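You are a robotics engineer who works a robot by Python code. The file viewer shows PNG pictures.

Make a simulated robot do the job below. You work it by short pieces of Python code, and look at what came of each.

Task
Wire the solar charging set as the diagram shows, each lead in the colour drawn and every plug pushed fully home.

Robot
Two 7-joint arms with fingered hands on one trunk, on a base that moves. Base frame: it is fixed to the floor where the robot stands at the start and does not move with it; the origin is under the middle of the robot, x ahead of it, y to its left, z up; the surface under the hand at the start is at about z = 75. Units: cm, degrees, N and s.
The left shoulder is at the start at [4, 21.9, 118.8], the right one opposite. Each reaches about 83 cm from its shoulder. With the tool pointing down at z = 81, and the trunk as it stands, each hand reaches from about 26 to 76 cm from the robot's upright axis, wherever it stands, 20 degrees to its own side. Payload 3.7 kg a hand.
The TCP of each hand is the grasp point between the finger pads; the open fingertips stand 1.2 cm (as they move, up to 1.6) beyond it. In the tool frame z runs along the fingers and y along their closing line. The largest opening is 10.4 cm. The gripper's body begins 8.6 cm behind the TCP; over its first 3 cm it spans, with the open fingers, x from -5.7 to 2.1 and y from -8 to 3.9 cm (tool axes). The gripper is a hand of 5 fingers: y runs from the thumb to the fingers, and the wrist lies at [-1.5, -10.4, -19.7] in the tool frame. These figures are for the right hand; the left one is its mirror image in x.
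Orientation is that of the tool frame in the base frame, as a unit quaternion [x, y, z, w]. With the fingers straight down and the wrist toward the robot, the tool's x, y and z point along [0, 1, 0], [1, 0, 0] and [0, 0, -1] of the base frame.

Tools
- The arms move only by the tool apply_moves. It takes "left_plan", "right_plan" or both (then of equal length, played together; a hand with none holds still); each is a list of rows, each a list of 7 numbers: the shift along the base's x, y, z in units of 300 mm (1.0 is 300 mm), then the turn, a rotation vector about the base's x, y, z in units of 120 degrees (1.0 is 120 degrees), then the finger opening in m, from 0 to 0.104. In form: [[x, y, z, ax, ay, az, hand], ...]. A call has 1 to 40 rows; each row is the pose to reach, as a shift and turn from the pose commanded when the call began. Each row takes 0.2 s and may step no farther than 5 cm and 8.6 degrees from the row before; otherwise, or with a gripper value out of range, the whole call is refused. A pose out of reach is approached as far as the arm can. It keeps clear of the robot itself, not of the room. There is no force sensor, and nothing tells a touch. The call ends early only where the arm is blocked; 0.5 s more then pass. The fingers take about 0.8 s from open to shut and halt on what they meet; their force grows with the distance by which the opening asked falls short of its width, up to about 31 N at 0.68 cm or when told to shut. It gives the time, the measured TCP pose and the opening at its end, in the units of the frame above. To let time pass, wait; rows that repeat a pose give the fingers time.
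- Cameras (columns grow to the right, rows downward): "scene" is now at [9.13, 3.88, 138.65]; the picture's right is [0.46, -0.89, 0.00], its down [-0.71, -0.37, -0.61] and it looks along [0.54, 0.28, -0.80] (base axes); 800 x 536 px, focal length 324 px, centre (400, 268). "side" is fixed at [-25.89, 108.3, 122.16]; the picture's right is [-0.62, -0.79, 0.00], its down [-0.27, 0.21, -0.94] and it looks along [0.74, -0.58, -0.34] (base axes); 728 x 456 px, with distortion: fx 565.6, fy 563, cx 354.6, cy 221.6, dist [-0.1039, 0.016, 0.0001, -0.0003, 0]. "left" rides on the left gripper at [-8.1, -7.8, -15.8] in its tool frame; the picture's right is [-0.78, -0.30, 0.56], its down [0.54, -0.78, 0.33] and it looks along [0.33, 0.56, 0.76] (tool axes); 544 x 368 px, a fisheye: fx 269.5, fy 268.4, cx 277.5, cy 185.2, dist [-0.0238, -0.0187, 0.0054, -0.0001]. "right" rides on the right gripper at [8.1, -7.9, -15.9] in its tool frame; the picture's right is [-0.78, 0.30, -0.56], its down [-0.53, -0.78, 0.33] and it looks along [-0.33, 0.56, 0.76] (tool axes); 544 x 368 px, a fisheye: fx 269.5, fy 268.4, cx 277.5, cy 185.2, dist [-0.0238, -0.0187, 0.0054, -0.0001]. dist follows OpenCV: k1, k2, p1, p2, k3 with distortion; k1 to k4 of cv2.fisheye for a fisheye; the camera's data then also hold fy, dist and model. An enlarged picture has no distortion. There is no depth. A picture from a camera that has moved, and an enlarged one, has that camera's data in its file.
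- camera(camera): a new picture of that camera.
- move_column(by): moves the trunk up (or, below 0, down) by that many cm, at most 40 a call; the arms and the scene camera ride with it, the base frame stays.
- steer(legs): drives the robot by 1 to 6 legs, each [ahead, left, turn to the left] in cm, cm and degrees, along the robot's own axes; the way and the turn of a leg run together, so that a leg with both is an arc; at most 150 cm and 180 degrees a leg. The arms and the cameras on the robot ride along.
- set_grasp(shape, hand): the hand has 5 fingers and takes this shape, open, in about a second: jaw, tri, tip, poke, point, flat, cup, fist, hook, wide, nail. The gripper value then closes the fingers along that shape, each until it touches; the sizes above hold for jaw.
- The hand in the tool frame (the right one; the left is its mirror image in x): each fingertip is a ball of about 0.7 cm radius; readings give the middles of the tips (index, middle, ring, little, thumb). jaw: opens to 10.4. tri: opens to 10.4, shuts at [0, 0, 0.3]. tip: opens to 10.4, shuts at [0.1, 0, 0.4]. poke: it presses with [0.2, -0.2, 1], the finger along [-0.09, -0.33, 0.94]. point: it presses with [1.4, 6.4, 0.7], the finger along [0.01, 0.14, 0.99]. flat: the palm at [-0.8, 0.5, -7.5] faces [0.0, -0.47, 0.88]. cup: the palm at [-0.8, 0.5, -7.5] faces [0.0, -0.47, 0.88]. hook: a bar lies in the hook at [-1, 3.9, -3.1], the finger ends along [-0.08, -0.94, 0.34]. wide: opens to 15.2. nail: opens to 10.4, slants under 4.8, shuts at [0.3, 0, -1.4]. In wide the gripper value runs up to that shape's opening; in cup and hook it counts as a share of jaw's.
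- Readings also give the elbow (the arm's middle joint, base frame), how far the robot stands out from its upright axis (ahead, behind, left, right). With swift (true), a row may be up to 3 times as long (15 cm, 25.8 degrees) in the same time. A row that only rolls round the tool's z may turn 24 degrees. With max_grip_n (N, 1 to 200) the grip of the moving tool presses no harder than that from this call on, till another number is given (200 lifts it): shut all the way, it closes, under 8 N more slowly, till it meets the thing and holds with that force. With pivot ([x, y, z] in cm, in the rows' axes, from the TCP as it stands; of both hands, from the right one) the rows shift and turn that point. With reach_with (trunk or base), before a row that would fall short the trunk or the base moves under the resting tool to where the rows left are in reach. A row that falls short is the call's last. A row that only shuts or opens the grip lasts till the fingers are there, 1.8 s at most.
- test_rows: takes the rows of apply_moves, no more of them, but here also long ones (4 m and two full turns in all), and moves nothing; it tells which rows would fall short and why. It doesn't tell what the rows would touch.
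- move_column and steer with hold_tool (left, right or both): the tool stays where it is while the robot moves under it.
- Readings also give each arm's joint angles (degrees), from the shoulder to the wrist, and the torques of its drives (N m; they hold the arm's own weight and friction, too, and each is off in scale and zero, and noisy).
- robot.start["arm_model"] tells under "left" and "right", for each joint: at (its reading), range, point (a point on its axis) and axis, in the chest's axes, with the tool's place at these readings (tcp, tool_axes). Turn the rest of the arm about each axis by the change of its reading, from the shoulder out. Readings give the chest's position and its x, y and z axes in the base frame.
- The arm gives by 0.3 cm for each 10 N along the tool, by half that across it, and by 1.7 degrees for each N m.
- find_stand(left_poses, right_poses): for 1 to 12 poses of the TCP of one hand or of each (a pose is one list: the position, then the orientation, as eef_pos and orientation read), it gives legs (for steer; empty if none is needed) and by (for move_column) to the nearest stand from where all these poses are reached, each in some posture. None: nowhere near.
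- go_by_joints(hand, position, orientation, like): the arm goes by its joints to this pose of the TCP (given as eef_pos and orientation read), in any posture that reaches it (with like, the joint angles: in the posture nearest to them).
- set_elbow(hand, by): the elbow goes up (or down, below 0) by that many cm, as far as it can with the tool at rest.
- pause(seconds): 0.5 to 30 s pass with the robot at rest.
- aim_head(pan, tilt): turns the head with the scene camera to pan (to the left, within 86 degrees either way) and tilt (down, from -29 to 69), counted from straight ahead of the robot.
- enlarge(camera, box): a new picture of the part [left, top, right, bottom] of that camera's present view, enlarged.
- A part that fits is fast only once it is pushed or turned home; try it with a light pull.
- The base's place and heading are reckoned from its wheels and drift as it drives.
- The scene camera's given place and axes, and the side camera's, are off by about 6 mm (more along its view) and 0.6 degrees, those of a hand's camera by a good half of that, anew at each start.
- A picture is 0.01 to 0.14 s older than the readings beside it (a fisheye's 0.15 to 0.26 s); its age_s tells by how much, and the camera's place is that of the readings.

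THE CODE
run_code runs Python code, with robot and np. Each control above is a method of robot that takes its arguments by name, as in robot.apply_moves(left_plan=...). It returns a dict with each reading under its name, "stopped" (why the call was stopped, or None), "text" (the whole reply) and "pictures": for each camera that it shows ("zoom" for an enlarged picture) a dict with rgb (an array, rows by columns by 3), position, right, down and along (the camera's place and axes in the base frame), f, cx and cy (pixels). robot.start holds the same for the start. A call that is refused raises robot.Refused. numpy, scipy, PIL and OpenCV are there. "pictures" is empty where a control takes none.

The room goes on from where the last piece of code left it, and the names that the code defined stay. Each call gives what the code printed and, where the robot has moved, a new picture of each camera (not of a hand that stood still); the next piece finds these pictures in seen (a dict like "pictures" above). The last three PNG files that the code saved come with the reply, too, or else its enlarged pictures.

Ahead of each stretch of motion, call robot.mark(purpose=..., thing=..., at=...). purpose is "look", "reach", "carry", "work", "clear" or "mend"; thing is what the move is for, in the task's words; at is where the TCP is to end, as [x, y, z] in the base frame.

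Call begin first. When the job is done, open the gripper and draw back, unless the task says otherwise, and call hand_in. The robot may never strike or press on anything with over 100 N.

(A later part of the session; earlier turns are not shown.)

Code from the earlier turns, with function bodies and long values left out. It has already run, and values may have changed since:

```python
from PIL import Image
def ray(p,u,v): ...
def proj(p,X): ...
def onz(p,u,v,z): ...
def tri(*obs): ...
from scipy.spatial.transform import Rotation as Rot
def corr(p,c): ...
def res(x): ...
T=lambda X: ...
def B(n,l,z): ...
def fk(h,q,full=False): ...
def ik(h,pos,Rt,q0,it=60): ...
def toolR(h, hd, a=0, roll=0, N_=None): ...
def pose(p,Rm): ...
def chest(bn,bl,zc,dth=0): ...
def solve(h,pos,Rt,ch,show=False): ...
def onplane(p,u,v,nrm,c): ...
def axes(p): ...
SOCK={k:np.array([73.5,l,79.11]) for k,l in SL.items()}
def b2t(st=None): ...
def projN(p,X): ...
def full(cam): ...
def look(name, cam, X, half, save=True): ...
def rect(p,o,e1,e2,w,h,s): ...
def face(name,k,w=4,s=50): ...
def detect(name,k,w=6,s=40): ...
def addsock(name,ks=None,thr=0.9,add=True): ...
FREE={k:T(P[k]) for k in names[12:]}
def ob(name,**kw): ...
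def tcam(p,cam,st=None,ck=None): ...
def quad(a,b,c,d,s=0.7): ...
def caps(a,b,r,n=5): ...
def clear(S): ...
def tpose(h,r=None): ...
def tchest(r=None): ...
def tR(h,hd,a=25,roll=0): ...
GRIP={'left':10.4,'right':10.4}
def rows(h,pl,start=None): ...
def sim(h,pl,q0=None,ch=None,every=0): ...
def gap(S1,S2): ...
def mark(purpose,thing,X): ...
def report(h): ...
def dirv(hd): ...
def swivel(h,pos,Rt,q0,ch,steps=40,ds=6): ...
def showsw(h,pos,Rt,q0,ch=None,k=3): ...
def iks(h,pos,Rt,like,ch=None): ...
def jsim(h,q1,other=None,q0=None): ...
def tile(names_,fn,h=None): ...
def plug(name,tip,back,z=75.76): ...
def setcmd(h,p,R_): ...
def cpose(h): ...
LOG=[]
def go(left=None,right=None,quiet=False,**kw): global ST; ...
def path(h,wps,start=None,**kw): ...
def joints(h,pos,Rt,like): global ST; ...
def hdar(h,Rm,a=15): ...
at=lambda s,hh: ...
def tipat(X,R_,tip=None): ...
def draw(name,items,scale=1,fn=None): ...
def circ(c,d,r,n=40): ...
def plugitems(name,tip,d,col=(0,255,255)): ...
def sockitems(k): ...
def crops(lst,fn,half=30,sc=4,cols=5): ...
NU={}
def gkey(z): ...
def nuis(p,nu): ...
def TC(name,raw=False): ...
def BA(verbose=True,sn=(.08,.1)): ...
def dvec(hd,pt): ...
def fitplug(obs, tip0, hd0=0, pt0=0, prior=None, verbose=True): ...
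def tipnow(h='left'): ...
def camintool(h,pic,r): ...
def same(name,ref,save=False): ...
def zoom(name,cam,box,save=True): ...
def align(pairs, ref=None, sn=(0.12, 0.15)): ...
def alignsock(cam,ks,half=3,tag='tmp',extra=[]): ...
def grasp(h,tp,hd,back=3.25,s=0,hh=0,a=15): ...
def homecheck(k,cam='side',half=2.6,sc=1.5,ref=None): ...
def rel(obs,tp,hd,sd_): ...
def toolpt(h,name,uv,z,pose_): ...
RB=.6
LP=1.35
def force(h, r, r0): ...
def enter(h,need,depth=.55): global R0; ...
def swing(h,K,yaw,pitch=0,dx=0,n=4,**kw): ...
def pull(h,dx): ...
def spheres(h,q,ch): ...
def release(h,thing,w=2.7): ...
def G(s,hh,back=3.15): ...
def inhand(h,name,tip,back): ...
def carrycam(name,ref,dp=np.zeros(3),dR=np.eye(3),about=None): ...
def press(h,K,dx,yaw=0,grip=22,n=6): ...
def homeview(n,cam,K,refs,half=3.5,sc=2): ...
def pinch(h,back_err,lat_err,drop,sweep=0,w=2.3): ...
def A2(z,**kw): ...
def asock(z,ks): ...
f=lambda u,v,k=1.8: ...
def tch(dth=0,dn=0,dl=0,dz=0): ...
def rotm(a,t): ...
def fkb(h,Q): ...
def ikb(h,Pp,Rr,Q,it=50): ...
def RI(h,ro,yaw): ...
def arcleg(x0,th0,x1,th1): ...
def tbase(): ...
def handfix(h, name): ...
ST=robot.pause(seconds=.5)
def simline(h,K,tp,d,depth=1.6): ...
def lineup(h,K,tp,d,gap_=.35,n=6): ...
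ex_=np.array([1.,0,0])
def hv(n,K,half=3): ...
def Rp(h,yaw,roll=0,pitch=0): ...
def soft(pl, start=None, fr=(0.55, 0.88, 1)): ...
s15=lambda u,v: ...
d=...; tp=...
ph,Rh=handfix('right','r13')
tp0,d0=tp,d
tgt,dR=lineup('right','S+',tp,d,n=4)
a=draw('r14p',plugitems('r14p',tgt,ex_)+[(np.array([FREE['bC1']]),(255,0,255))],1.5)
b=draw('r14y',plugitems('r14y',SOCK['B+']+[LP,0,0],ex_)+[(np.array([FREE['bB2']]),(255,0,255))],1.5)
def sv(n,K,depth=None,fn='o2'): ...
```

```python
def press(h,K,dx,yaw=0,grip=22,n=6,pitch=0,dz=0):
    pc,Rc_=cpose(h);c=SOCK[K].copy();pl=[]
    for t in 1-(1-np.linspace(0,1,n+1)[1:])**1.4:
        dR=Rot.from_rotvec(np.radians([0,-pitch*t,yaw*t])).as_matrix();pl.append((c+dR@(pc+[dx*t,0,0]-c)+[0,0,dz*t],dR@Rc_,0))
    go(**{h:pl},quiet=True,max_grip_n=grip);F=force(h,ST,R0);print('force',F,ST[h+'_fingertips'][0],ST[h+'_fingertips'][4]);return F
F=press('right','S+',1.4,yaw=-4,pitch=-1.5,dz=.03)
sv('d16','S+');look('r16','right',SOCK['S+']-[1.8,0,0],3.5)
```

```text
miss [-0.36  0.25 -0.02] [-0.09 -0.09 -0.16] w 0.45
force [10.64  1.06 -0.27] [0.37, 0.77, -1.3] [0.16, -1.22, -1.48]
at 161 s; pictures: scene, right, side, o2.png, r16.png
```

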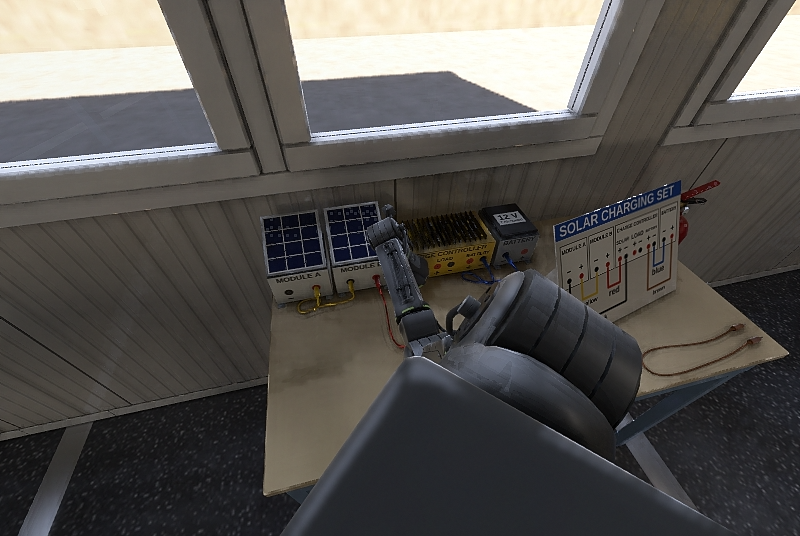

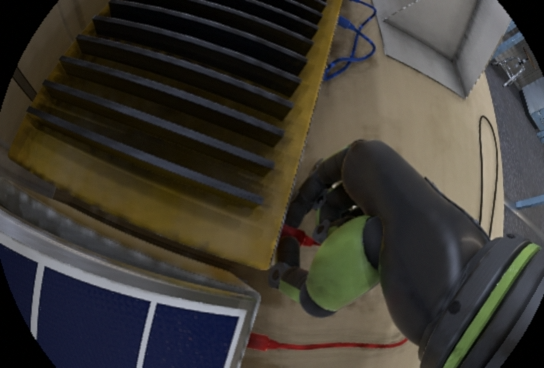

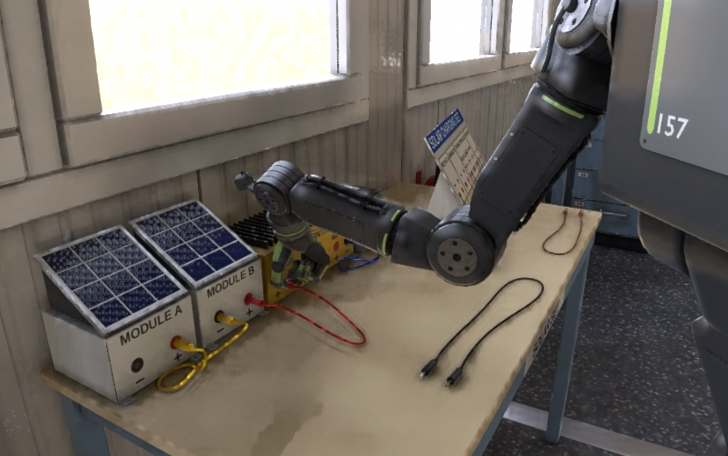

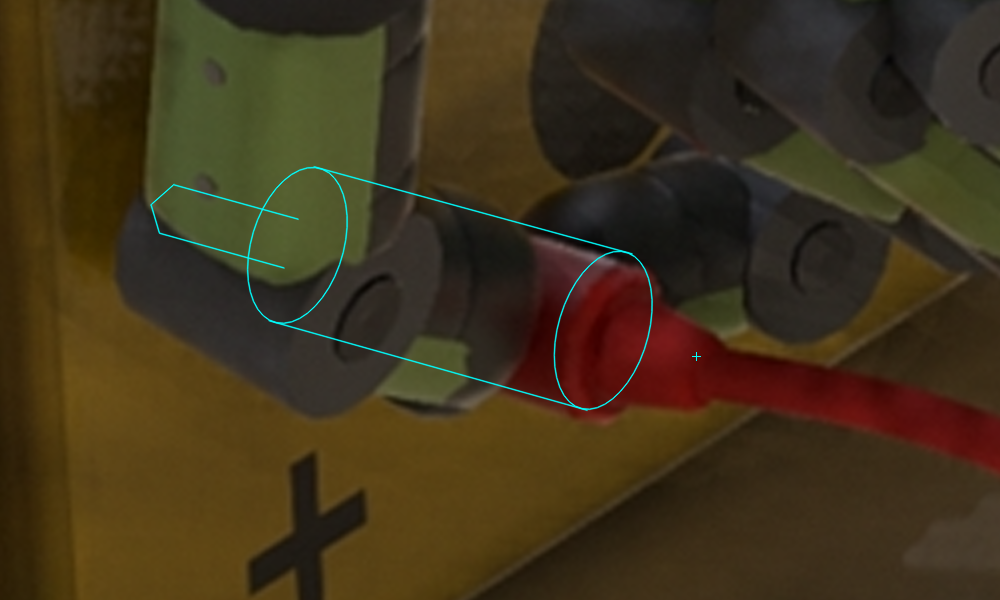

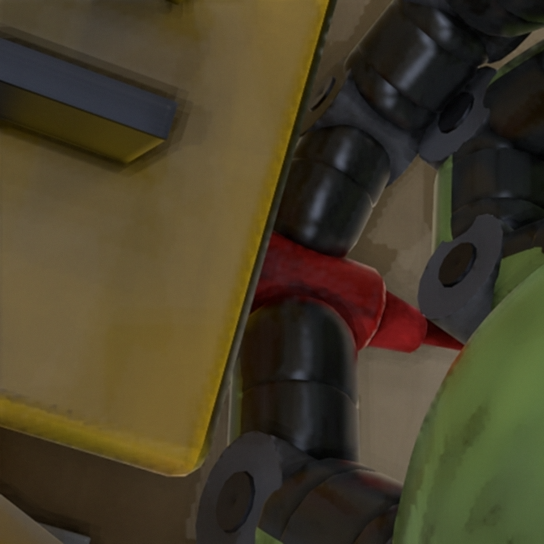

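```python
F=press('right','S+',.6,0,24,n=4,pitch=-.8,dz=.03)
sv('d17','S+');
```

```text
miss [-0.73  0.22  0.03] [ 0.06  0.16 -0.26] w 0.46
force [19.51 -0.38  0.63] [0.37, 0.77, -1.3] [0.16, -1.22, -1.48]
at 161 s; pictures: scene, side, o2.png
```

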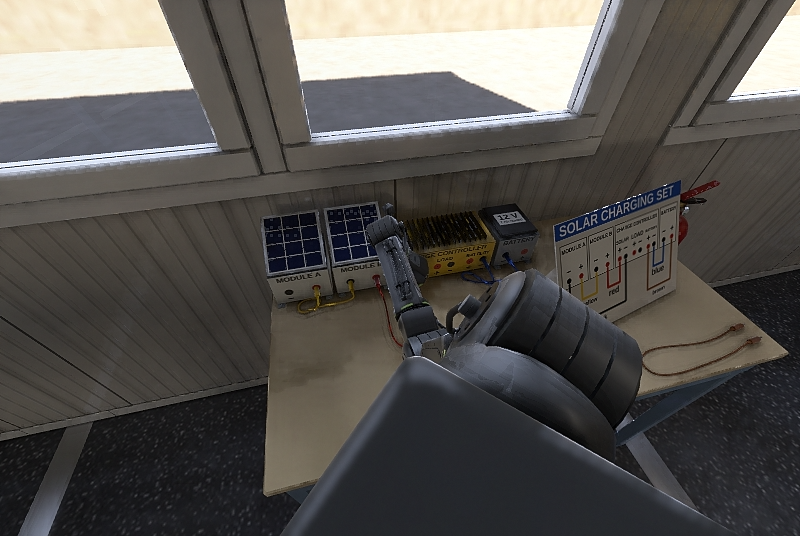

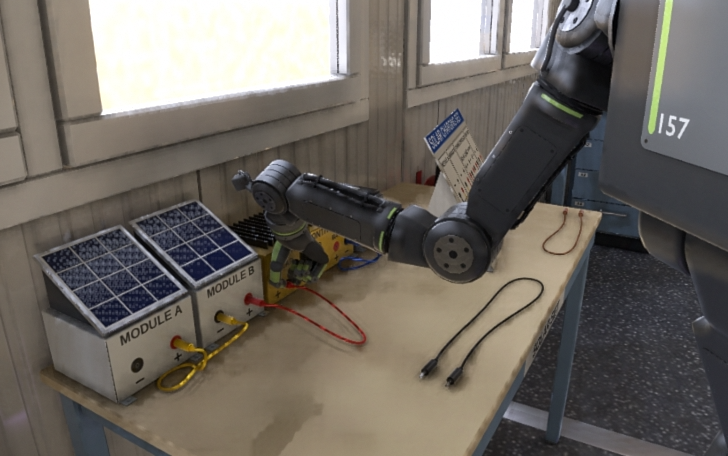

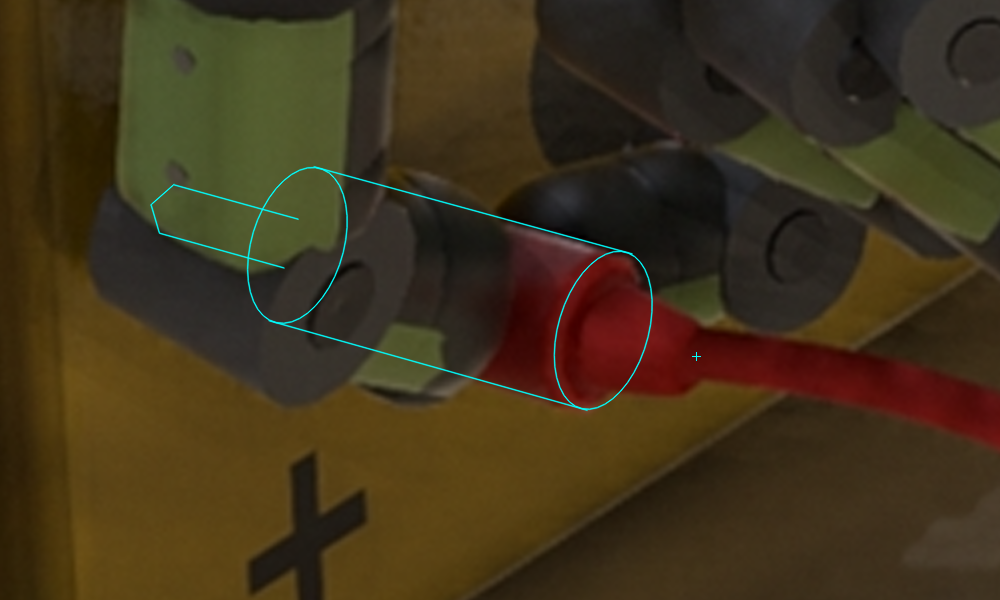

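```python
F=pull('right',1.15)
sv('d18','S+');
look('d18k','side',[39.4,45,76],7);zoom('d18f','side',[330,240,600,410])
```

```text
miss [0.09 0.23 0.01] [-0.06 -0.2   0.03] w 0.45
force [1.19 1.34 2.44]
at 162 s; pictures: scene, side, o2.png, d18k.png, d18f.png
```

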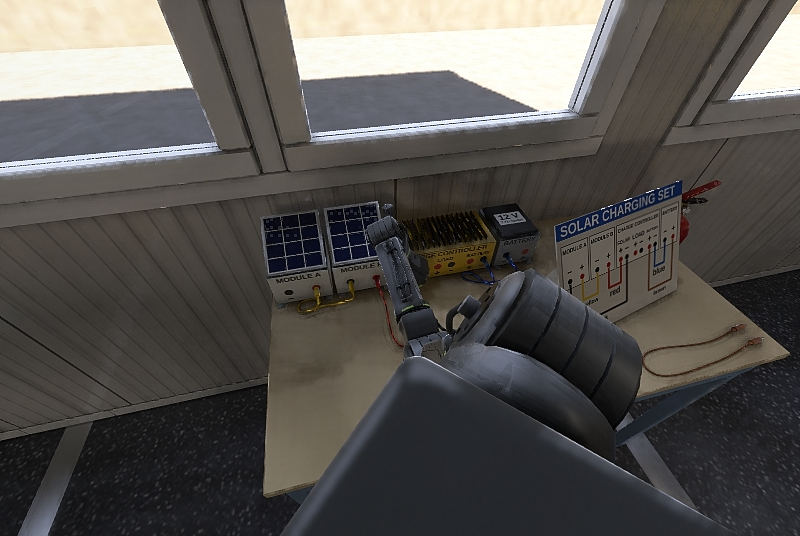

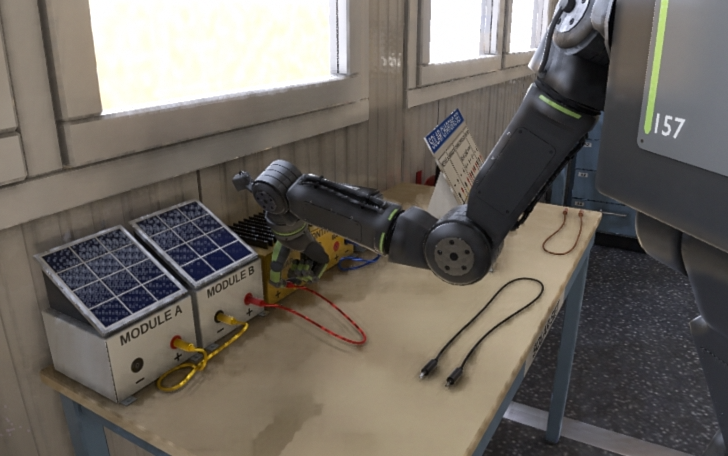

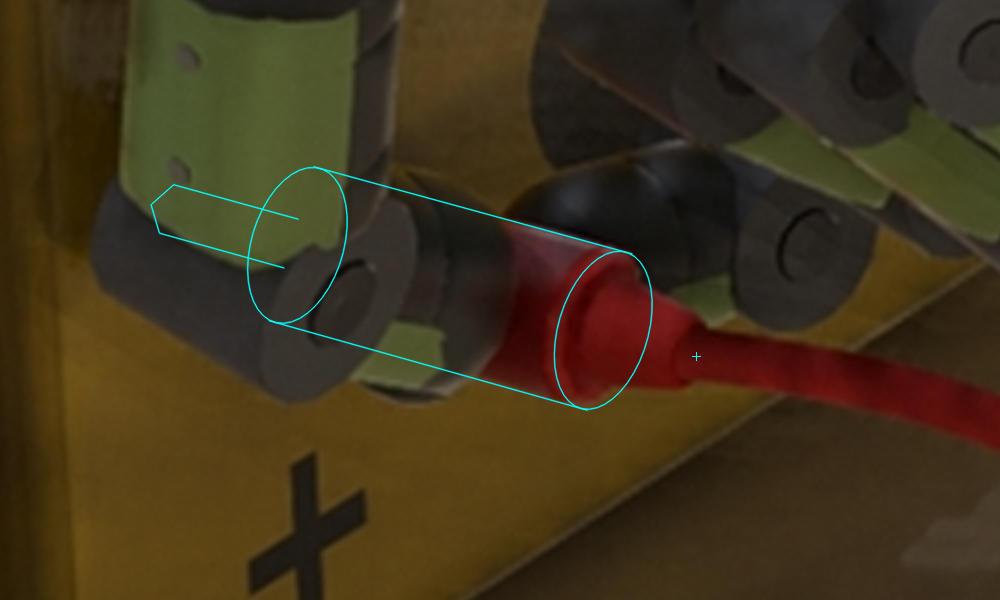

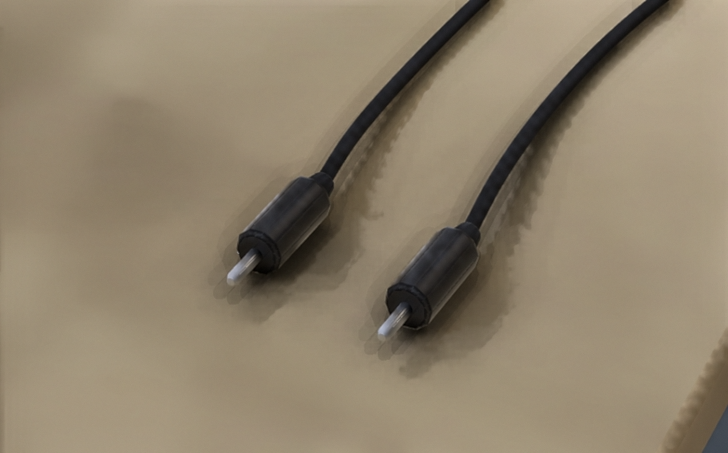

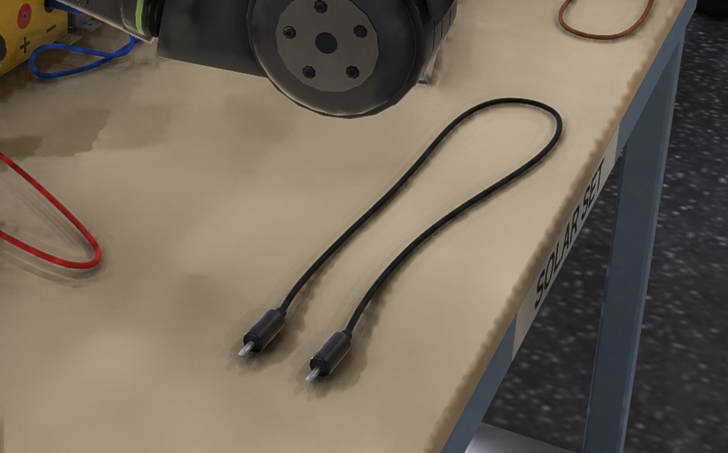

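```python
pc,Rc_=cpose('right');go(right=[(pc+[-.2,0,0],Rc_,0),(pc+[-.3,0,0],Rc_,0)],quiet=True);print(force('right',ST,R0))
sv('d19','S+')
def inh(name,ph,Rh):
    q_=dict(TC(name));q_['position']=Rh.T@(q_['position']-ph)
    for k_ in('right','down','along'):q_[k_]=Rh.T@q_[k_]
    return q_
LOGT={r_['t']:r_ for r_ in LOG}
def hp(t,name):
    r_=LOGT[t];a=TC(name);raw=TC(name,True);p_,R_=tpose('right',r_);dR=axes(a)@axes(raw).T
    return a['position']+dR@(p_-raw['position']),dR@R_
H12=tpose('right',LOGT[153.3]);H13=hp(156.7,'r13');H14=hp(157.8,'r14')
X,e=tri((inh('d12',*H12),272,277),(inh('d13',*H13),455,245),(inh('d14',*H14),359,241.5));print('rear hub',X,e)
o_,w_=ray(inh('r13p',*H13),*s15(378,745));print([ (o_+w_*((x_-o_[0])/w_[0])).round(2) for x_ in(.7,.9,1.1,1.3)])
print(H13[1].T@(tp0-H13[0]),H13[1].T@d0)
crops([('d13',455,245),('d14',359,241),('d12',272,277)],'t1',half=60,sc=3,cols=3)
```

```text
miss [0.42 0.28 0.08] [0.16 0.21 0.11] w 0.44
[-7.3  -0.56  3.8 ]
rear hub [-0.94 -3.22 -1.99] [0.09, 0.11, 0.16]
[array([ 0.7 , -3.46, -1.8 ]), array([ 0.9 , -3.57, -2.15]), array([ 1.1 , -3.68, -2.49]), array([ 1.3 , -3.79, -2.84])]
[ 3.55 -0.41 -0.3 ] [ 0.97 -0.05  0.24]
at 163 s; pictures: scene, side, o2.png, t1.png
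```

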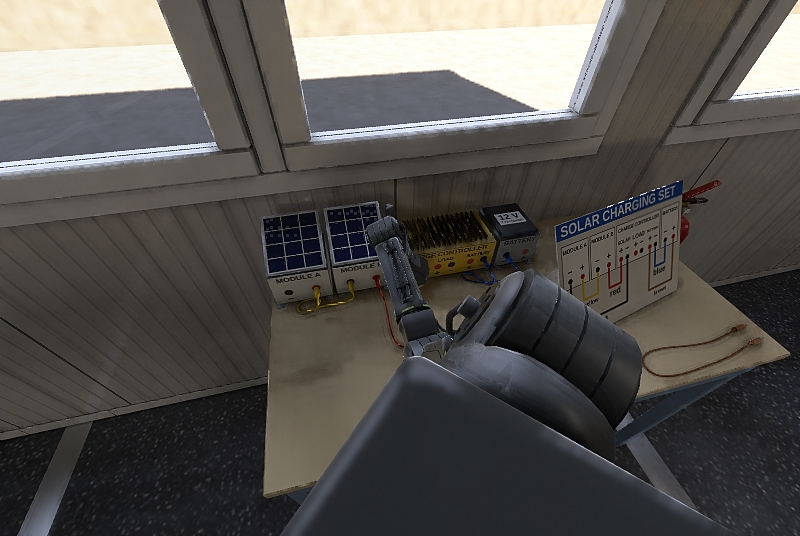

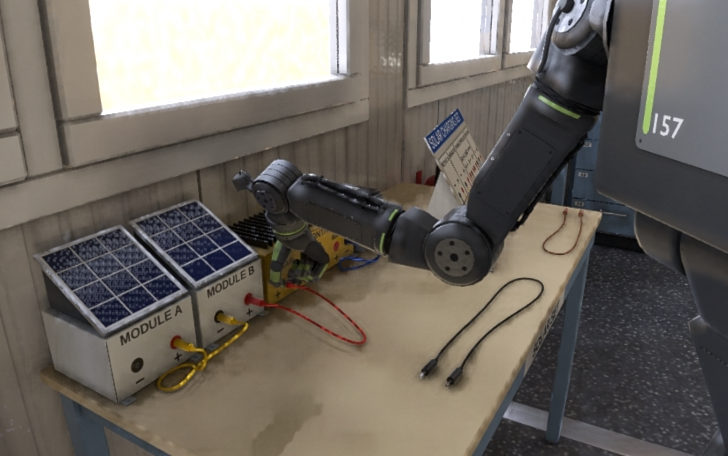

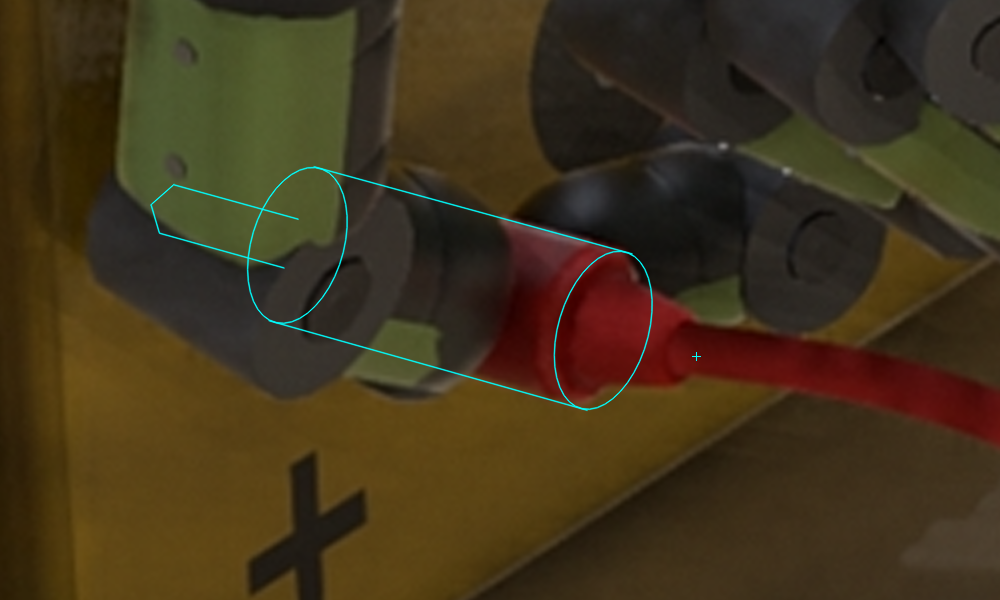

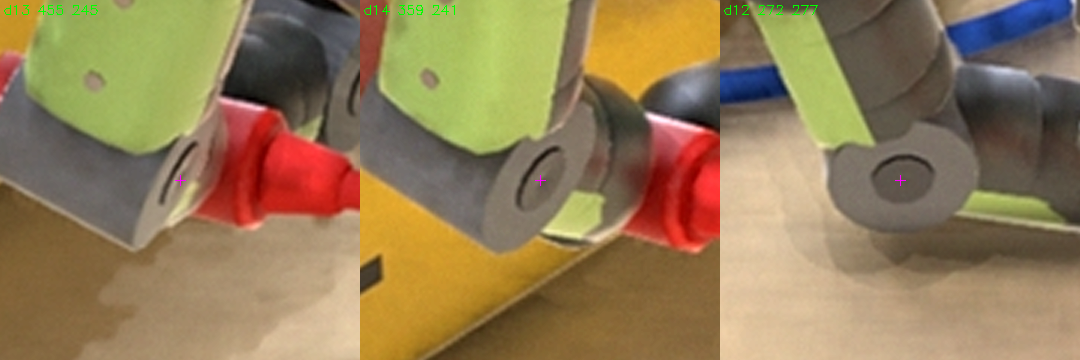

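```python
k1,hk1=plug('d18k',(230,281),(325,177));k2,hk2=plug('d18k',(381,338),(471,228))
print([onz(TC('d18f'),u,v,75.35).round(1) for u,v in((100,255),(60,265),(400,185),(480,108),(520,100),(560,125),(500,183),(400,257))])
k2=np.array([37.36,48.62,75.76]);hk=87.
pg,Rg=grasp('right',k2,hk,back=3.3,s=-.4,hh=1.6)
p0,R0_=cpose('right');print(p0,hdar('right',R0_),pg)
pr=p0+[.2,0,0]
GRIP['right']=2.7
pl=path('right',[(pr+[-1.3,-.2,3.2],Rp('right',-3,13,2),2.7),(np.array([58,41,85]),Rp('right',30,5,2),2.6),(np.array([43,44,82]),Rp('right',72,0,0),2.5),(pg+[.3,0,2],Rp('right',86),2.5),(pg,Rg,2.5)],start=(pr,R0_))
GRIP['right']=0
pl=soft(pl,fr=(.85,1));print(len(pl))
q,S=sim('right',pl,every=2)
pp=pg-[0,0,1.6]-.6*Rg[:,1]
TIPr=np.array([3.45,-.55,-.35]);Rm_=RI('right',22,12);pm=tipat(SOCK['S-']+[-3.2,-.4,.2],Rm_,TIPr)
pl2=path('right',[(pp+[.5,0,3.5],Rp('right',84,1,0),0),(np.array([48,38,82]),Rp('right',55,10,3),0),(np.array([62,34,80]),Rp('right',22,19,4),0),(pm,Rm_,0)],start=(pp,Rg))
q2,S=sim('right',pl2,q,every=2)
Rf=Rp('right',-10,22,-4)
q3,S=sim('right',path('right',[(tipat(SOCK['S-']+[1.35,0,0],Rf,TIPr),Rf,0)],start=(pm,Rm_)),q2)
print({h_:[j_['range'] for j_ in robot.start['arm_model'][h_]['joints']] for h_ in ['right']} if 'joints' in robot.start['arm_model']['right'] else robot.start['arm_model']['right'].keys())
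```

```text
plug d18k [41.37 48.51 75.76] len 5.31 hd 87.6
plug d18k [37.35 48.76 75.76] len 5.33 hd 87.6
[array([53.3, 42.9, 75.4]), array([54.9, 45.1, 75.4]), array([40.4, 25. , 75.4]), array([39.2, 10.6, 75.4]), array([36.9,  7.7, 75.4]), array([33.3, 10.4, 75.4]), array([34.7, 21.3, 75.4]), array([37.4, 33.8, 75.4])]
[71.12 39.58 77.92] (-6.1, -4.0) [36.87 45.43 75.84]
17
right 0 True [ 15.  14.  37.  87. -24. -98. 101.] elbow [36. 43. 94.]
right 2 True [   5.   11.   34.  105.  -21. -100.   92.] elbow [32. 40. 92.]
right 4 True [  -6.    8.   32.  121.  -18. -100.   83.] elbow [26. 37. 92.]
right 6 True [-19.   5.  29. 132. -14. -94.  77.] elbow [20. 34. 93.]
right 8 True [-33.   3.  26. 139. -10. -83.  72.] elbow [14. 30. 95.]
right 10 False [-46.   2.  20. 142. -10. -68.  68.] elbow [  9.  26. 100.]
right 11 False [-53.   2.  17. 142. -11. -60.  66.] elbow [  7.  25. 102.]
right 12 True [-59.   1.  13. 141. -13. -51.  65.] elbow [  6.  24. 105.]
right 14 True [-63.   2.   8. 134. -16. -37.  63.] elbow [  5.  23. 107.]
right 16 True [-62.   2.   8. 131. -17. -35.  63.] elbow [  5.  23. 106.]
{'stand': (23.1, 10, 5), 'dev': (1.8, 20, 0), 'wall': (6.4, 25, 0), 'table': (2.0, 20, 16)}
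right 0 True [-63.   0.   8. 133. -17. -37.  63.] elbow [  4.  23. 107.]
right 2 True [-61.   1.  14. 140. -10. -49.  67.] elbow [  5.  23. 106.]
right 4 True [-55.   8.  27. 140.   5. -62.  73.] elbow [  9.  22. 104.]
right 6 True [-46.  13.  35. 133.  13. -72.  79.] elbow [ 14.  22. 100.]
right 8 True [-35.  17.  39. 124.  15. -80.  85.] elbow [19. 24. 98.]
right 10 True [-24.  21.  40. 112.  14. -85.  92.] elbow [25. 26. 96.]
right 12 True [-14.  23.  38. 100.  10. -85.  98.] elbow [29. 29. 95.]
right 13 True [-11.  23.  37.  97.   9. -85.  99.] elbow [30. 30. 95.]
{'stand': (16.4, 10, 9), 'dev': (4.9, 23, 13), 'wall': (12.4, 24, 13), 'table': (2.6, 20, 0)}
right 5 True [  8.  27.  32.  80.   0. -98. 114.] elbow [38. 35. 96.]
{'stand': (19.0, 32, 0), 'dev': (0.5, 20, 5), 'wall': (4.3, 25, 5), 'table': (2.6, 23, 0)}
dict_keys(['at', 'range', 'point', 'axis', 'slides', 'tcp', 'tool_axes'])
at 163 s; pictures: none, as the robot has not moved
```

```python
print(robot.start['arm_model']['right']['range'])
k2=np.array([37.36,48.66,75.76]);hk=87.3
pg,Rg=grasp('right',k2,hk,back=3.3,s=-.4,hh=1.6)
GRIP['right']=2.7
pl=path('right',[(pr+[-1.4,0,3.0],Rp('right',-3,13,1),2.7),(np.array([58,44.5,81.5]),Rp('right',36,7,-3),2.6),(np.array([44,46.5,79.3]),Rp('right',74,2,-4),2.5),(pg+[.6,0.1,1.5],Rp('right',86,0,-1),2.5),(pg,Rg,2.5)],start=(pr,R0_))
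GRIP['right']=0
pl=soft(pl,fr=(.85,1));print(len(pl))
q,S=sim('right',pl,every=2)
print([round(float(s_[:28,2].min()),1) for s_ in S])
rel_=[(pr,R0_,1.6),(pr,R0_,2.3),(pr,R0_,2.7)]
r_=robot.test_rows(right_plan=rows('right',rel_+pl,cpose('right')));print(r_['text'][:600])
```

```text
[[-66.0, 170.0], [-23.0, 147.0], [-147.0, 147.0], [2.0, 144.0], [-164.0, 164.0], [-115.0, 115.0], [-172.0, 172.0]]
17
right 0 True [ 15.  14.  36.  88. -24. -99. 101.] elbow [36. 43. 94.]
right 2 True [  6.  11.  34. 101. -21. -99.  92.] elbow [32. 41. 92.]
right 4 True [ -2.   9.  29. 112. -19. -98.  84.] elbow [28. 39. 92.]
right 6 True [-11.   7.  24. 121. -16. -96.  77.] elbow [24. 36. 92.]
right 8 True [-23.   6.  20. 129. -14. -88.  72.] elbow [19. 33. 93.]
right 10 True [-36.   5.  15. 135. -13. -76.  68.] elbow [14. 28. 96.]
right 12 True [-50.   6.   9. 137. -15. -60.  66.] elbow [  9.  24. 101.]
right 14 True [-62.   5.   7. 134. -19. -40.  67.] elbow [  6.  22. 107.]
right 16 True [-62.   5.   6. 131. -20. -36.  68.] elbow [  6.  22. 107.]
{'stand': (25.5, 10, 2), 'dev': (1.9, 20, 0), 'wall': (6.3, 25, 0), 'table': (2.0, 20, 16)}
[81.8, 82.8, 83.1, 83.3, 83.4, 83.5, 83.6, 83.6, 83.3, 83.0, 82.5, 82.0, 81.4, 80.6, 79.5, 78.5, 78.3]
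every row is in reach
right fingertips at the last pose, as now bent (base frame): [[19.2, 55.3, 77.1], [18.8, 52.7, 81.2], [19.2, 50.9, 81.5], [19.5, 49.7, 81.7], [17.3, 54.5, 77.3]]
at 163 s; pictures: scene, side
```

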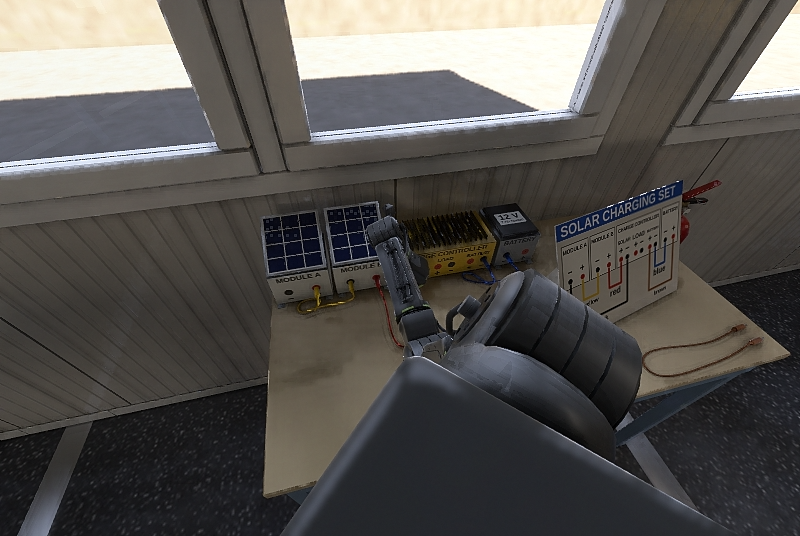

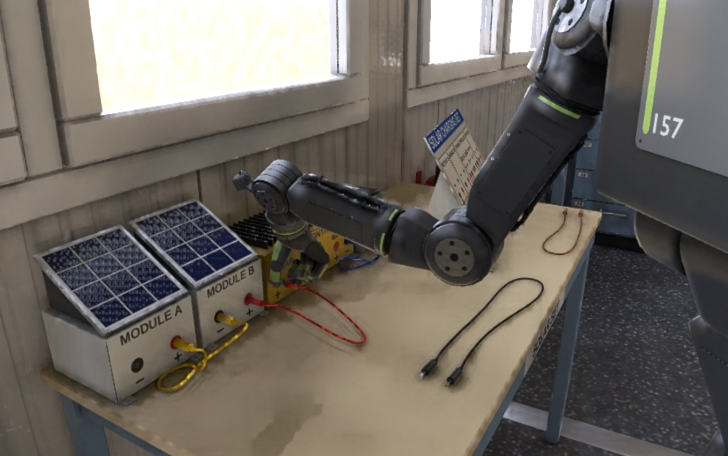

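```python
mark('clear','red lead, second plug',pr+[-1.4,0,3])
go(right=rel_+pl[:2],quiet=True)
mark('reach','black lead, first plug',pg-[0,0,1.55])
go(right=pl[2:])
look('r20','right',k2-2.5*dirv(hk)+[1,0,.8],5);look('d20','side',k2-3*dirv(hk)+[1.5,0,1.5],5)
Image.fromarray(hv('d20h','S+')).save('o1.png')
```

```text
miss [0.   0.03 0.13] [0.04 0.02 0.  ] w 2.72
right t 169.3 tcp [36.85 45.59 75.81] hd,pitch (87.2, -0.1) w 2.59 q [-62.3, 13.6, 2.4, 131.4, -25.3, -40.4, 80.2] elbow [ 10.  19. 107.] tips [0.26, 2.07, -1.42] [0.2, -2.07, -1.54] chest [  5.18  55.7  123.11] {'stand': (29.9, 10), 'dev': (31.9, 4), 'wall': (44.8, 4), 'table': (2.1, 20)}
  miss [-0.04  0.12 -0.04] [-0.1  0.2 -0.1] w 2.59
at 169 s; pictures: scene, right, side, r20.png, d20.png, o1.png
```

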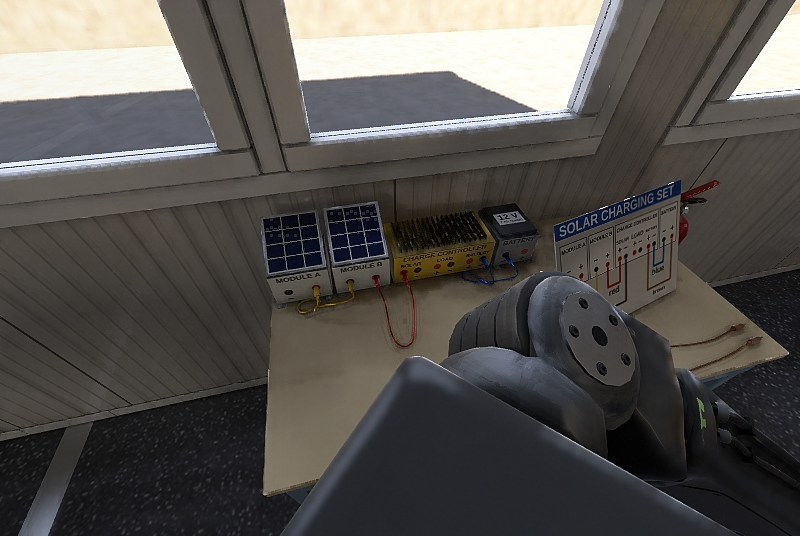

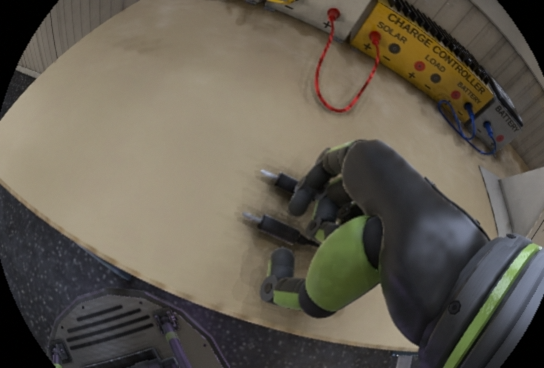

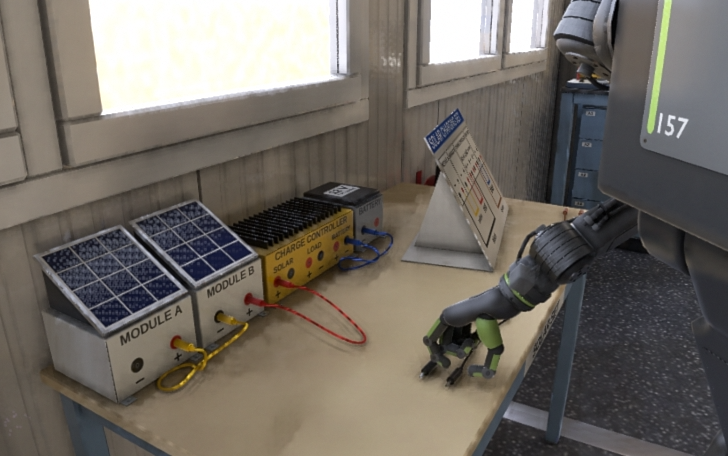

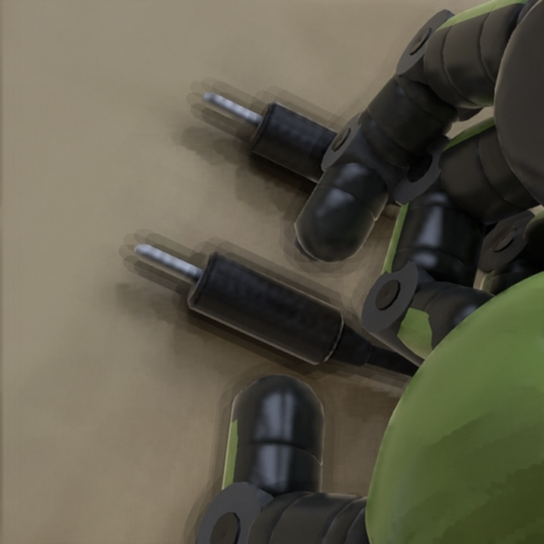

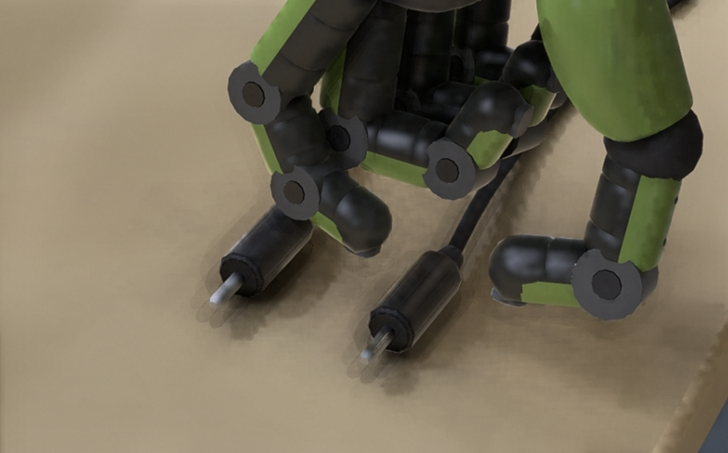

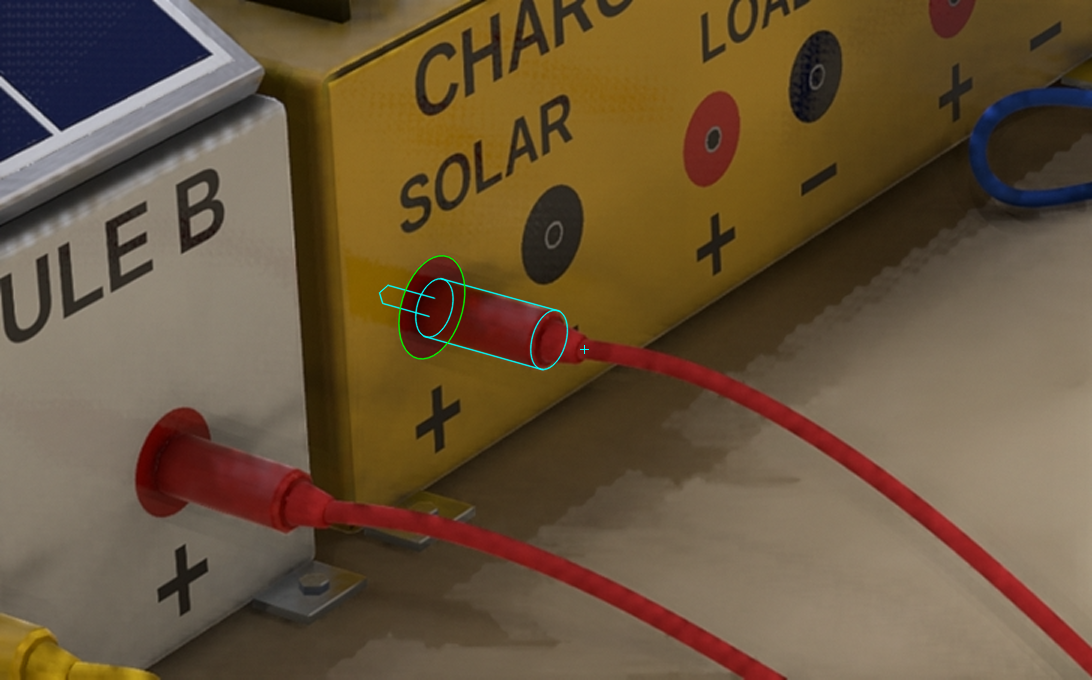

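```python
for nm,a,b in(('K2',(136,249),(364,357)),('K1',(205,95),(213,302)),('thumb',(226,527),(606,285)),('idx',(343,139),(294,191)),('mid',(386,293),(447,170)),('idx2',(418,40),(253,94))):
    X,e=tri((TC('r20'),*a),(TC('d20'),*b));p_,R_=tpose('right');print(nm,X,e,R_.T@(X-p_))
ta,ha=plug('r20',(136,249),(366,352));tb,hb=plug('d20',(364,357),(455,250))
ex=[('r20',np.array([37.36,48.68,75.75]),np.array([136.,249])),('r20',np.array([41.37,48.44,75.75]),np.array([205.,95]))]
alignsock('right',['S-','L+','L-','C+'],5,extra=ex)
ph,Rh=handfix('right','r20');print(ph,hdar('right',Rh),cpose('right')[0],tpose('right')[0])
ta,ha=plug('r20',(136,249),(366,352))
pgn,Rgn=grasp('right',ta,87.3,back=3.3,s=-.4,hh=1.6)
e=ph-pgn;be=-(e@dirv(87.3));le=e@Rgn[:,1];print('back err',be,'lat err',le,'z',e[2])
tile(['r20'],'t1')
```

```text
K2 [37.5  48.74 75.93] [0.16, 0.16] [3.11 0.5  0.7 ]
K1 [41.49 48.54 75.96] [0.17, 0.17] [3.11 4.48 0.65]
thumb [32.73 46.05 77.97] [0.19, 0.19] [ 0.81 -4.15 -2.01]
idx [40.6  45.8  77.81] [0.14, 0.14] [ 0.9   3.73 -1.85]
mid [37.16 44.65 78.88] [0.15, 0.15] [-0.1   0.34 -3.21]
idx2 [41.89 45.5  79.99] [0.12, 0.12] [ 1.23  5.02 -4.02]
plug r20 [37.76 48.72 75.76] len 5.17 hd 87.7
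plug d20 [37.41 48.6  75.76] len 5.23 hd 86.8
S- 0.98 L+ 0.94 L- 0.96 C+ 0.97 align r20 [-0.37 -0.06 -0.17 -0.03 -0.1   0.04] res 0.024
[36.51 45.52 75.65] (87.2, -0.1) [36.89 45.47 75.84] [36.85 45.59 75.81]
plug r20 [37.35 48.67 75.76] len 5.13 hd 87.8
back err -0.02281995748831481 lat err -0.36168322986664847 z -0.19355557099736131
at 169 s; pictures: t1.png
```

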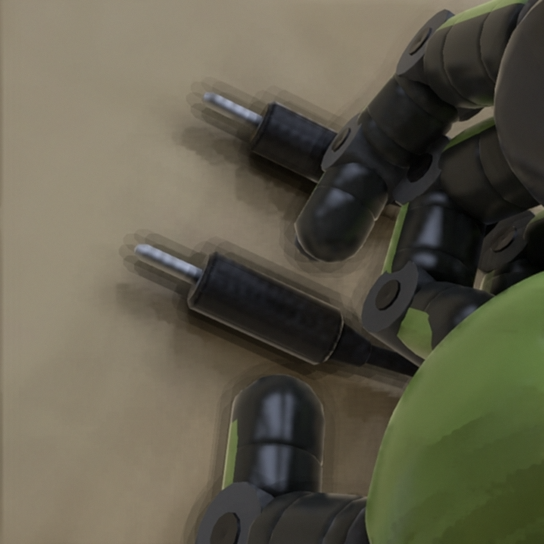

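```python
for nm,a,b in(('thumb',(226,527),(606,285)),('idx',(343,139),(294,191)),('K2',(136,249),(364,357))):
    X,e_=tri((TC('r20'),*a),(TC('d20'),*b));print(nm,X,e_,Rh.T@(X-ph))
pinch('right',be,le,1.3,sweep=.6)
look('r21','right',k2-2.5*dirv(hk)+[0,0,.5],5);look('d21','side',k2-3*dirv(hk)+[1.5,0,1.5],5)
```

```text
thumb [32.54 46.05 77.95] [0.01, 0.01] [ 0.91 -4.   -2.14]
idx [40.52 45.68 77.61] [0.04, 0.04] [ 0.84  3.99 -1.81]
K2 [37.36 48.68 75.8 ] [0.03, 0.03] [3.12 0.69 0.67]
right t 171.7 tcp [36.79 45.69 74.52] hd,pitch (87.2, -0.1) w 0.73 q [-61.2, 12.5, 2.1, 128.8, -26.3, -38.7, 80.4] elbow [  9.  20. 107.] tips [0.37, 0.85, -1.41] [0.29, -1.27, -1.63] chest [  5.18  55.7  123.11] {'stand': (29.9, 10), 'dev': (32.0, 4), 'wall': (45.3, 4), 'table': (0.9, 20)}
  miss [ 0.04  0.24 -0.03] [-0.1  0.2 -0.1] w 0.73
at 172 s; pictures: scene, right, side, r21.png, d21.png
```

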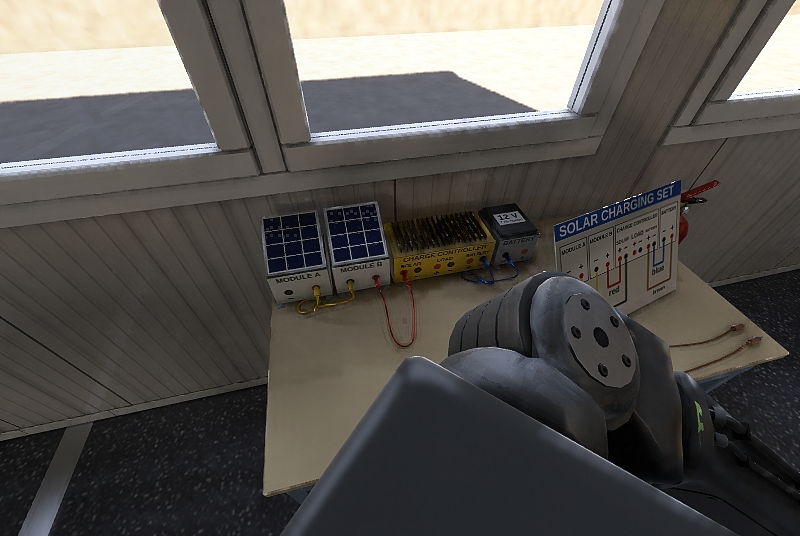

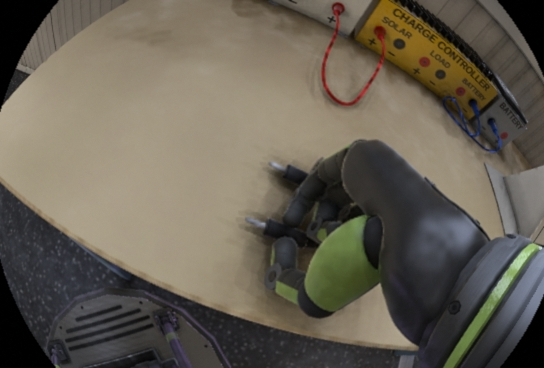

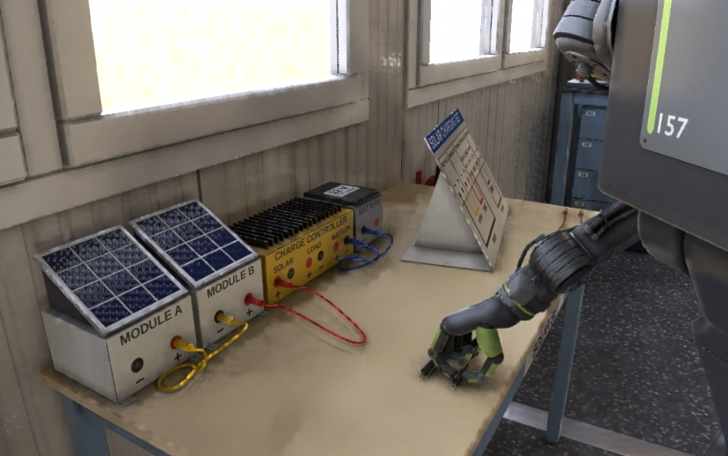

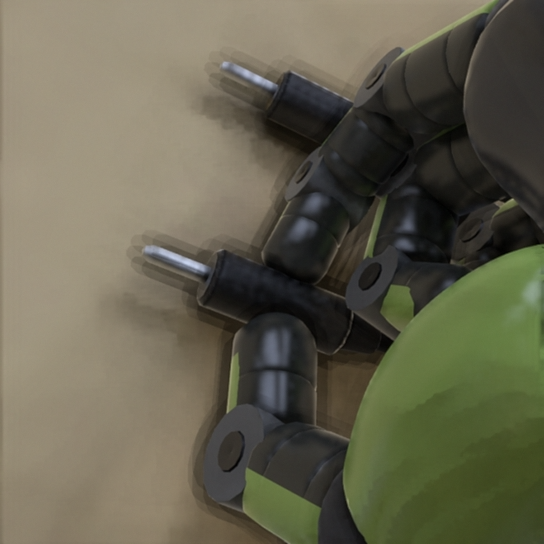

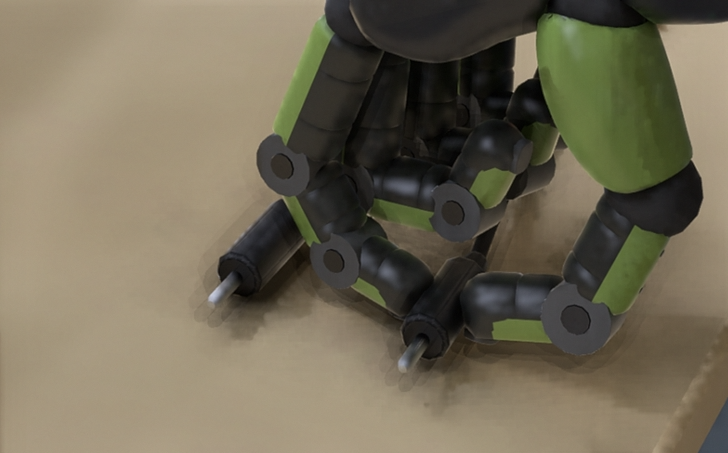

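```python
alignsock('right',['S-','L+','L-','C+'],5,extra=[('r21',np.array([41.37,48.44,75.75]),np.array([221.5,64]))])
X,e_=tri((TC('r21'),142,250),(TC('d21'),401,368));ph,Rh=handfix('right','r21');print(X,e_,ph,Rh.T@(X-ph))
ta,ha=plug('r21',(142,250),(378,340),z=X[2]);
TIPr=Rh.T@(X-ph)
pc,Rc_=cpose('right');Rm_=RI('right',22,10)
pm=tipat(SOCK['S-']+[-3.0,-.5,.15],Rm_,TIPr)
lift=[(pc+[0,0,.5],Rc_,0),(pc+[.1,0,1.4],Rc_,0)]
pl=lift+path('right',[(pc+[2.2,-.3,4.0],Rp('right',80,1,-1),0),(np.array([50,39.5,80]),Rp('right',50,10,0),0),(np.array([62,34.5,79.3]),Rp('right',20,19,3),0),(pm,Rm_,0)],start=lift[-1][:2],v=3.3)
pl=soft(pl,fr=(.85,1))
print(len(pl));q,S=sim('right',pl,every=2)
print(robot.test_rows(right_plan=rows('right',pl,cpose('right')))['text'][:200])
tile(['r21'],'t1')
```

```text
S- 0.98 L+ 0.95 L- 0.98 C+ 0.97 align r21 [-0.21  0.04 -0.07  0.1  -0.07  0.13] res 0.008
[36.41 48.68 75.83] [0.05, 0.05] [36.62 45.78 74.45] [ 3.14 -0.35 -0.58]
plug r21 [36.35 48.68 75.83] len 5.21 hd 91.3
17
right 0 True [-62.  12.   2. 130. -27. -39.  80.] elbow [  9.  19. 107.]
right 2 True [-62.  13.   3. 135. -23. -46.  80.] elbow [  9.  19. 107.]
right 4 True [-55.  14.  10. 138. -13. -60.  82.] elbow [ 11.  20. 104.]
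right 6 True [-49.  16.  19. 135.  -1. -70.  85.] elbow [ 14.  21. 102.]
right 8 True [-41.  19.  27. 129.   7. -78.  89.] elbow [18. 22. 99.]
right 10 True [-33.  21.  33. 120.  12. -82.  93.] elbow [21. 23. 98.]
right 12 True [-23.  24.  36. 109.  13. -86.  98.] elbow [26. 26. 96.]
right 14 True [-13.  26.  34.  98.  11. -86. 103.] elbow [30. 28. 95.]
right 16 True [-11.  26.  34.  95.  10. -85. 104.] elbow [31. 29. 95.]
{'stand': (17.5, 10, 11), 'dev': (4.5, 23, 16), 'wall': (11.5, 25, 16), 'table': (1.2, 20, 0)}
every row is in reach
right fingertips at the last pose, as now bent (base frame): [[51.7, 53.9, 78.6], [49.6, 52.7, 81.9], [47.9, 52.0, 82.3], [46.9, 51.4, 82.5], [50.6, 55.5, 79.6]]
at 172 s; pictures: scene, side, t1.png
```

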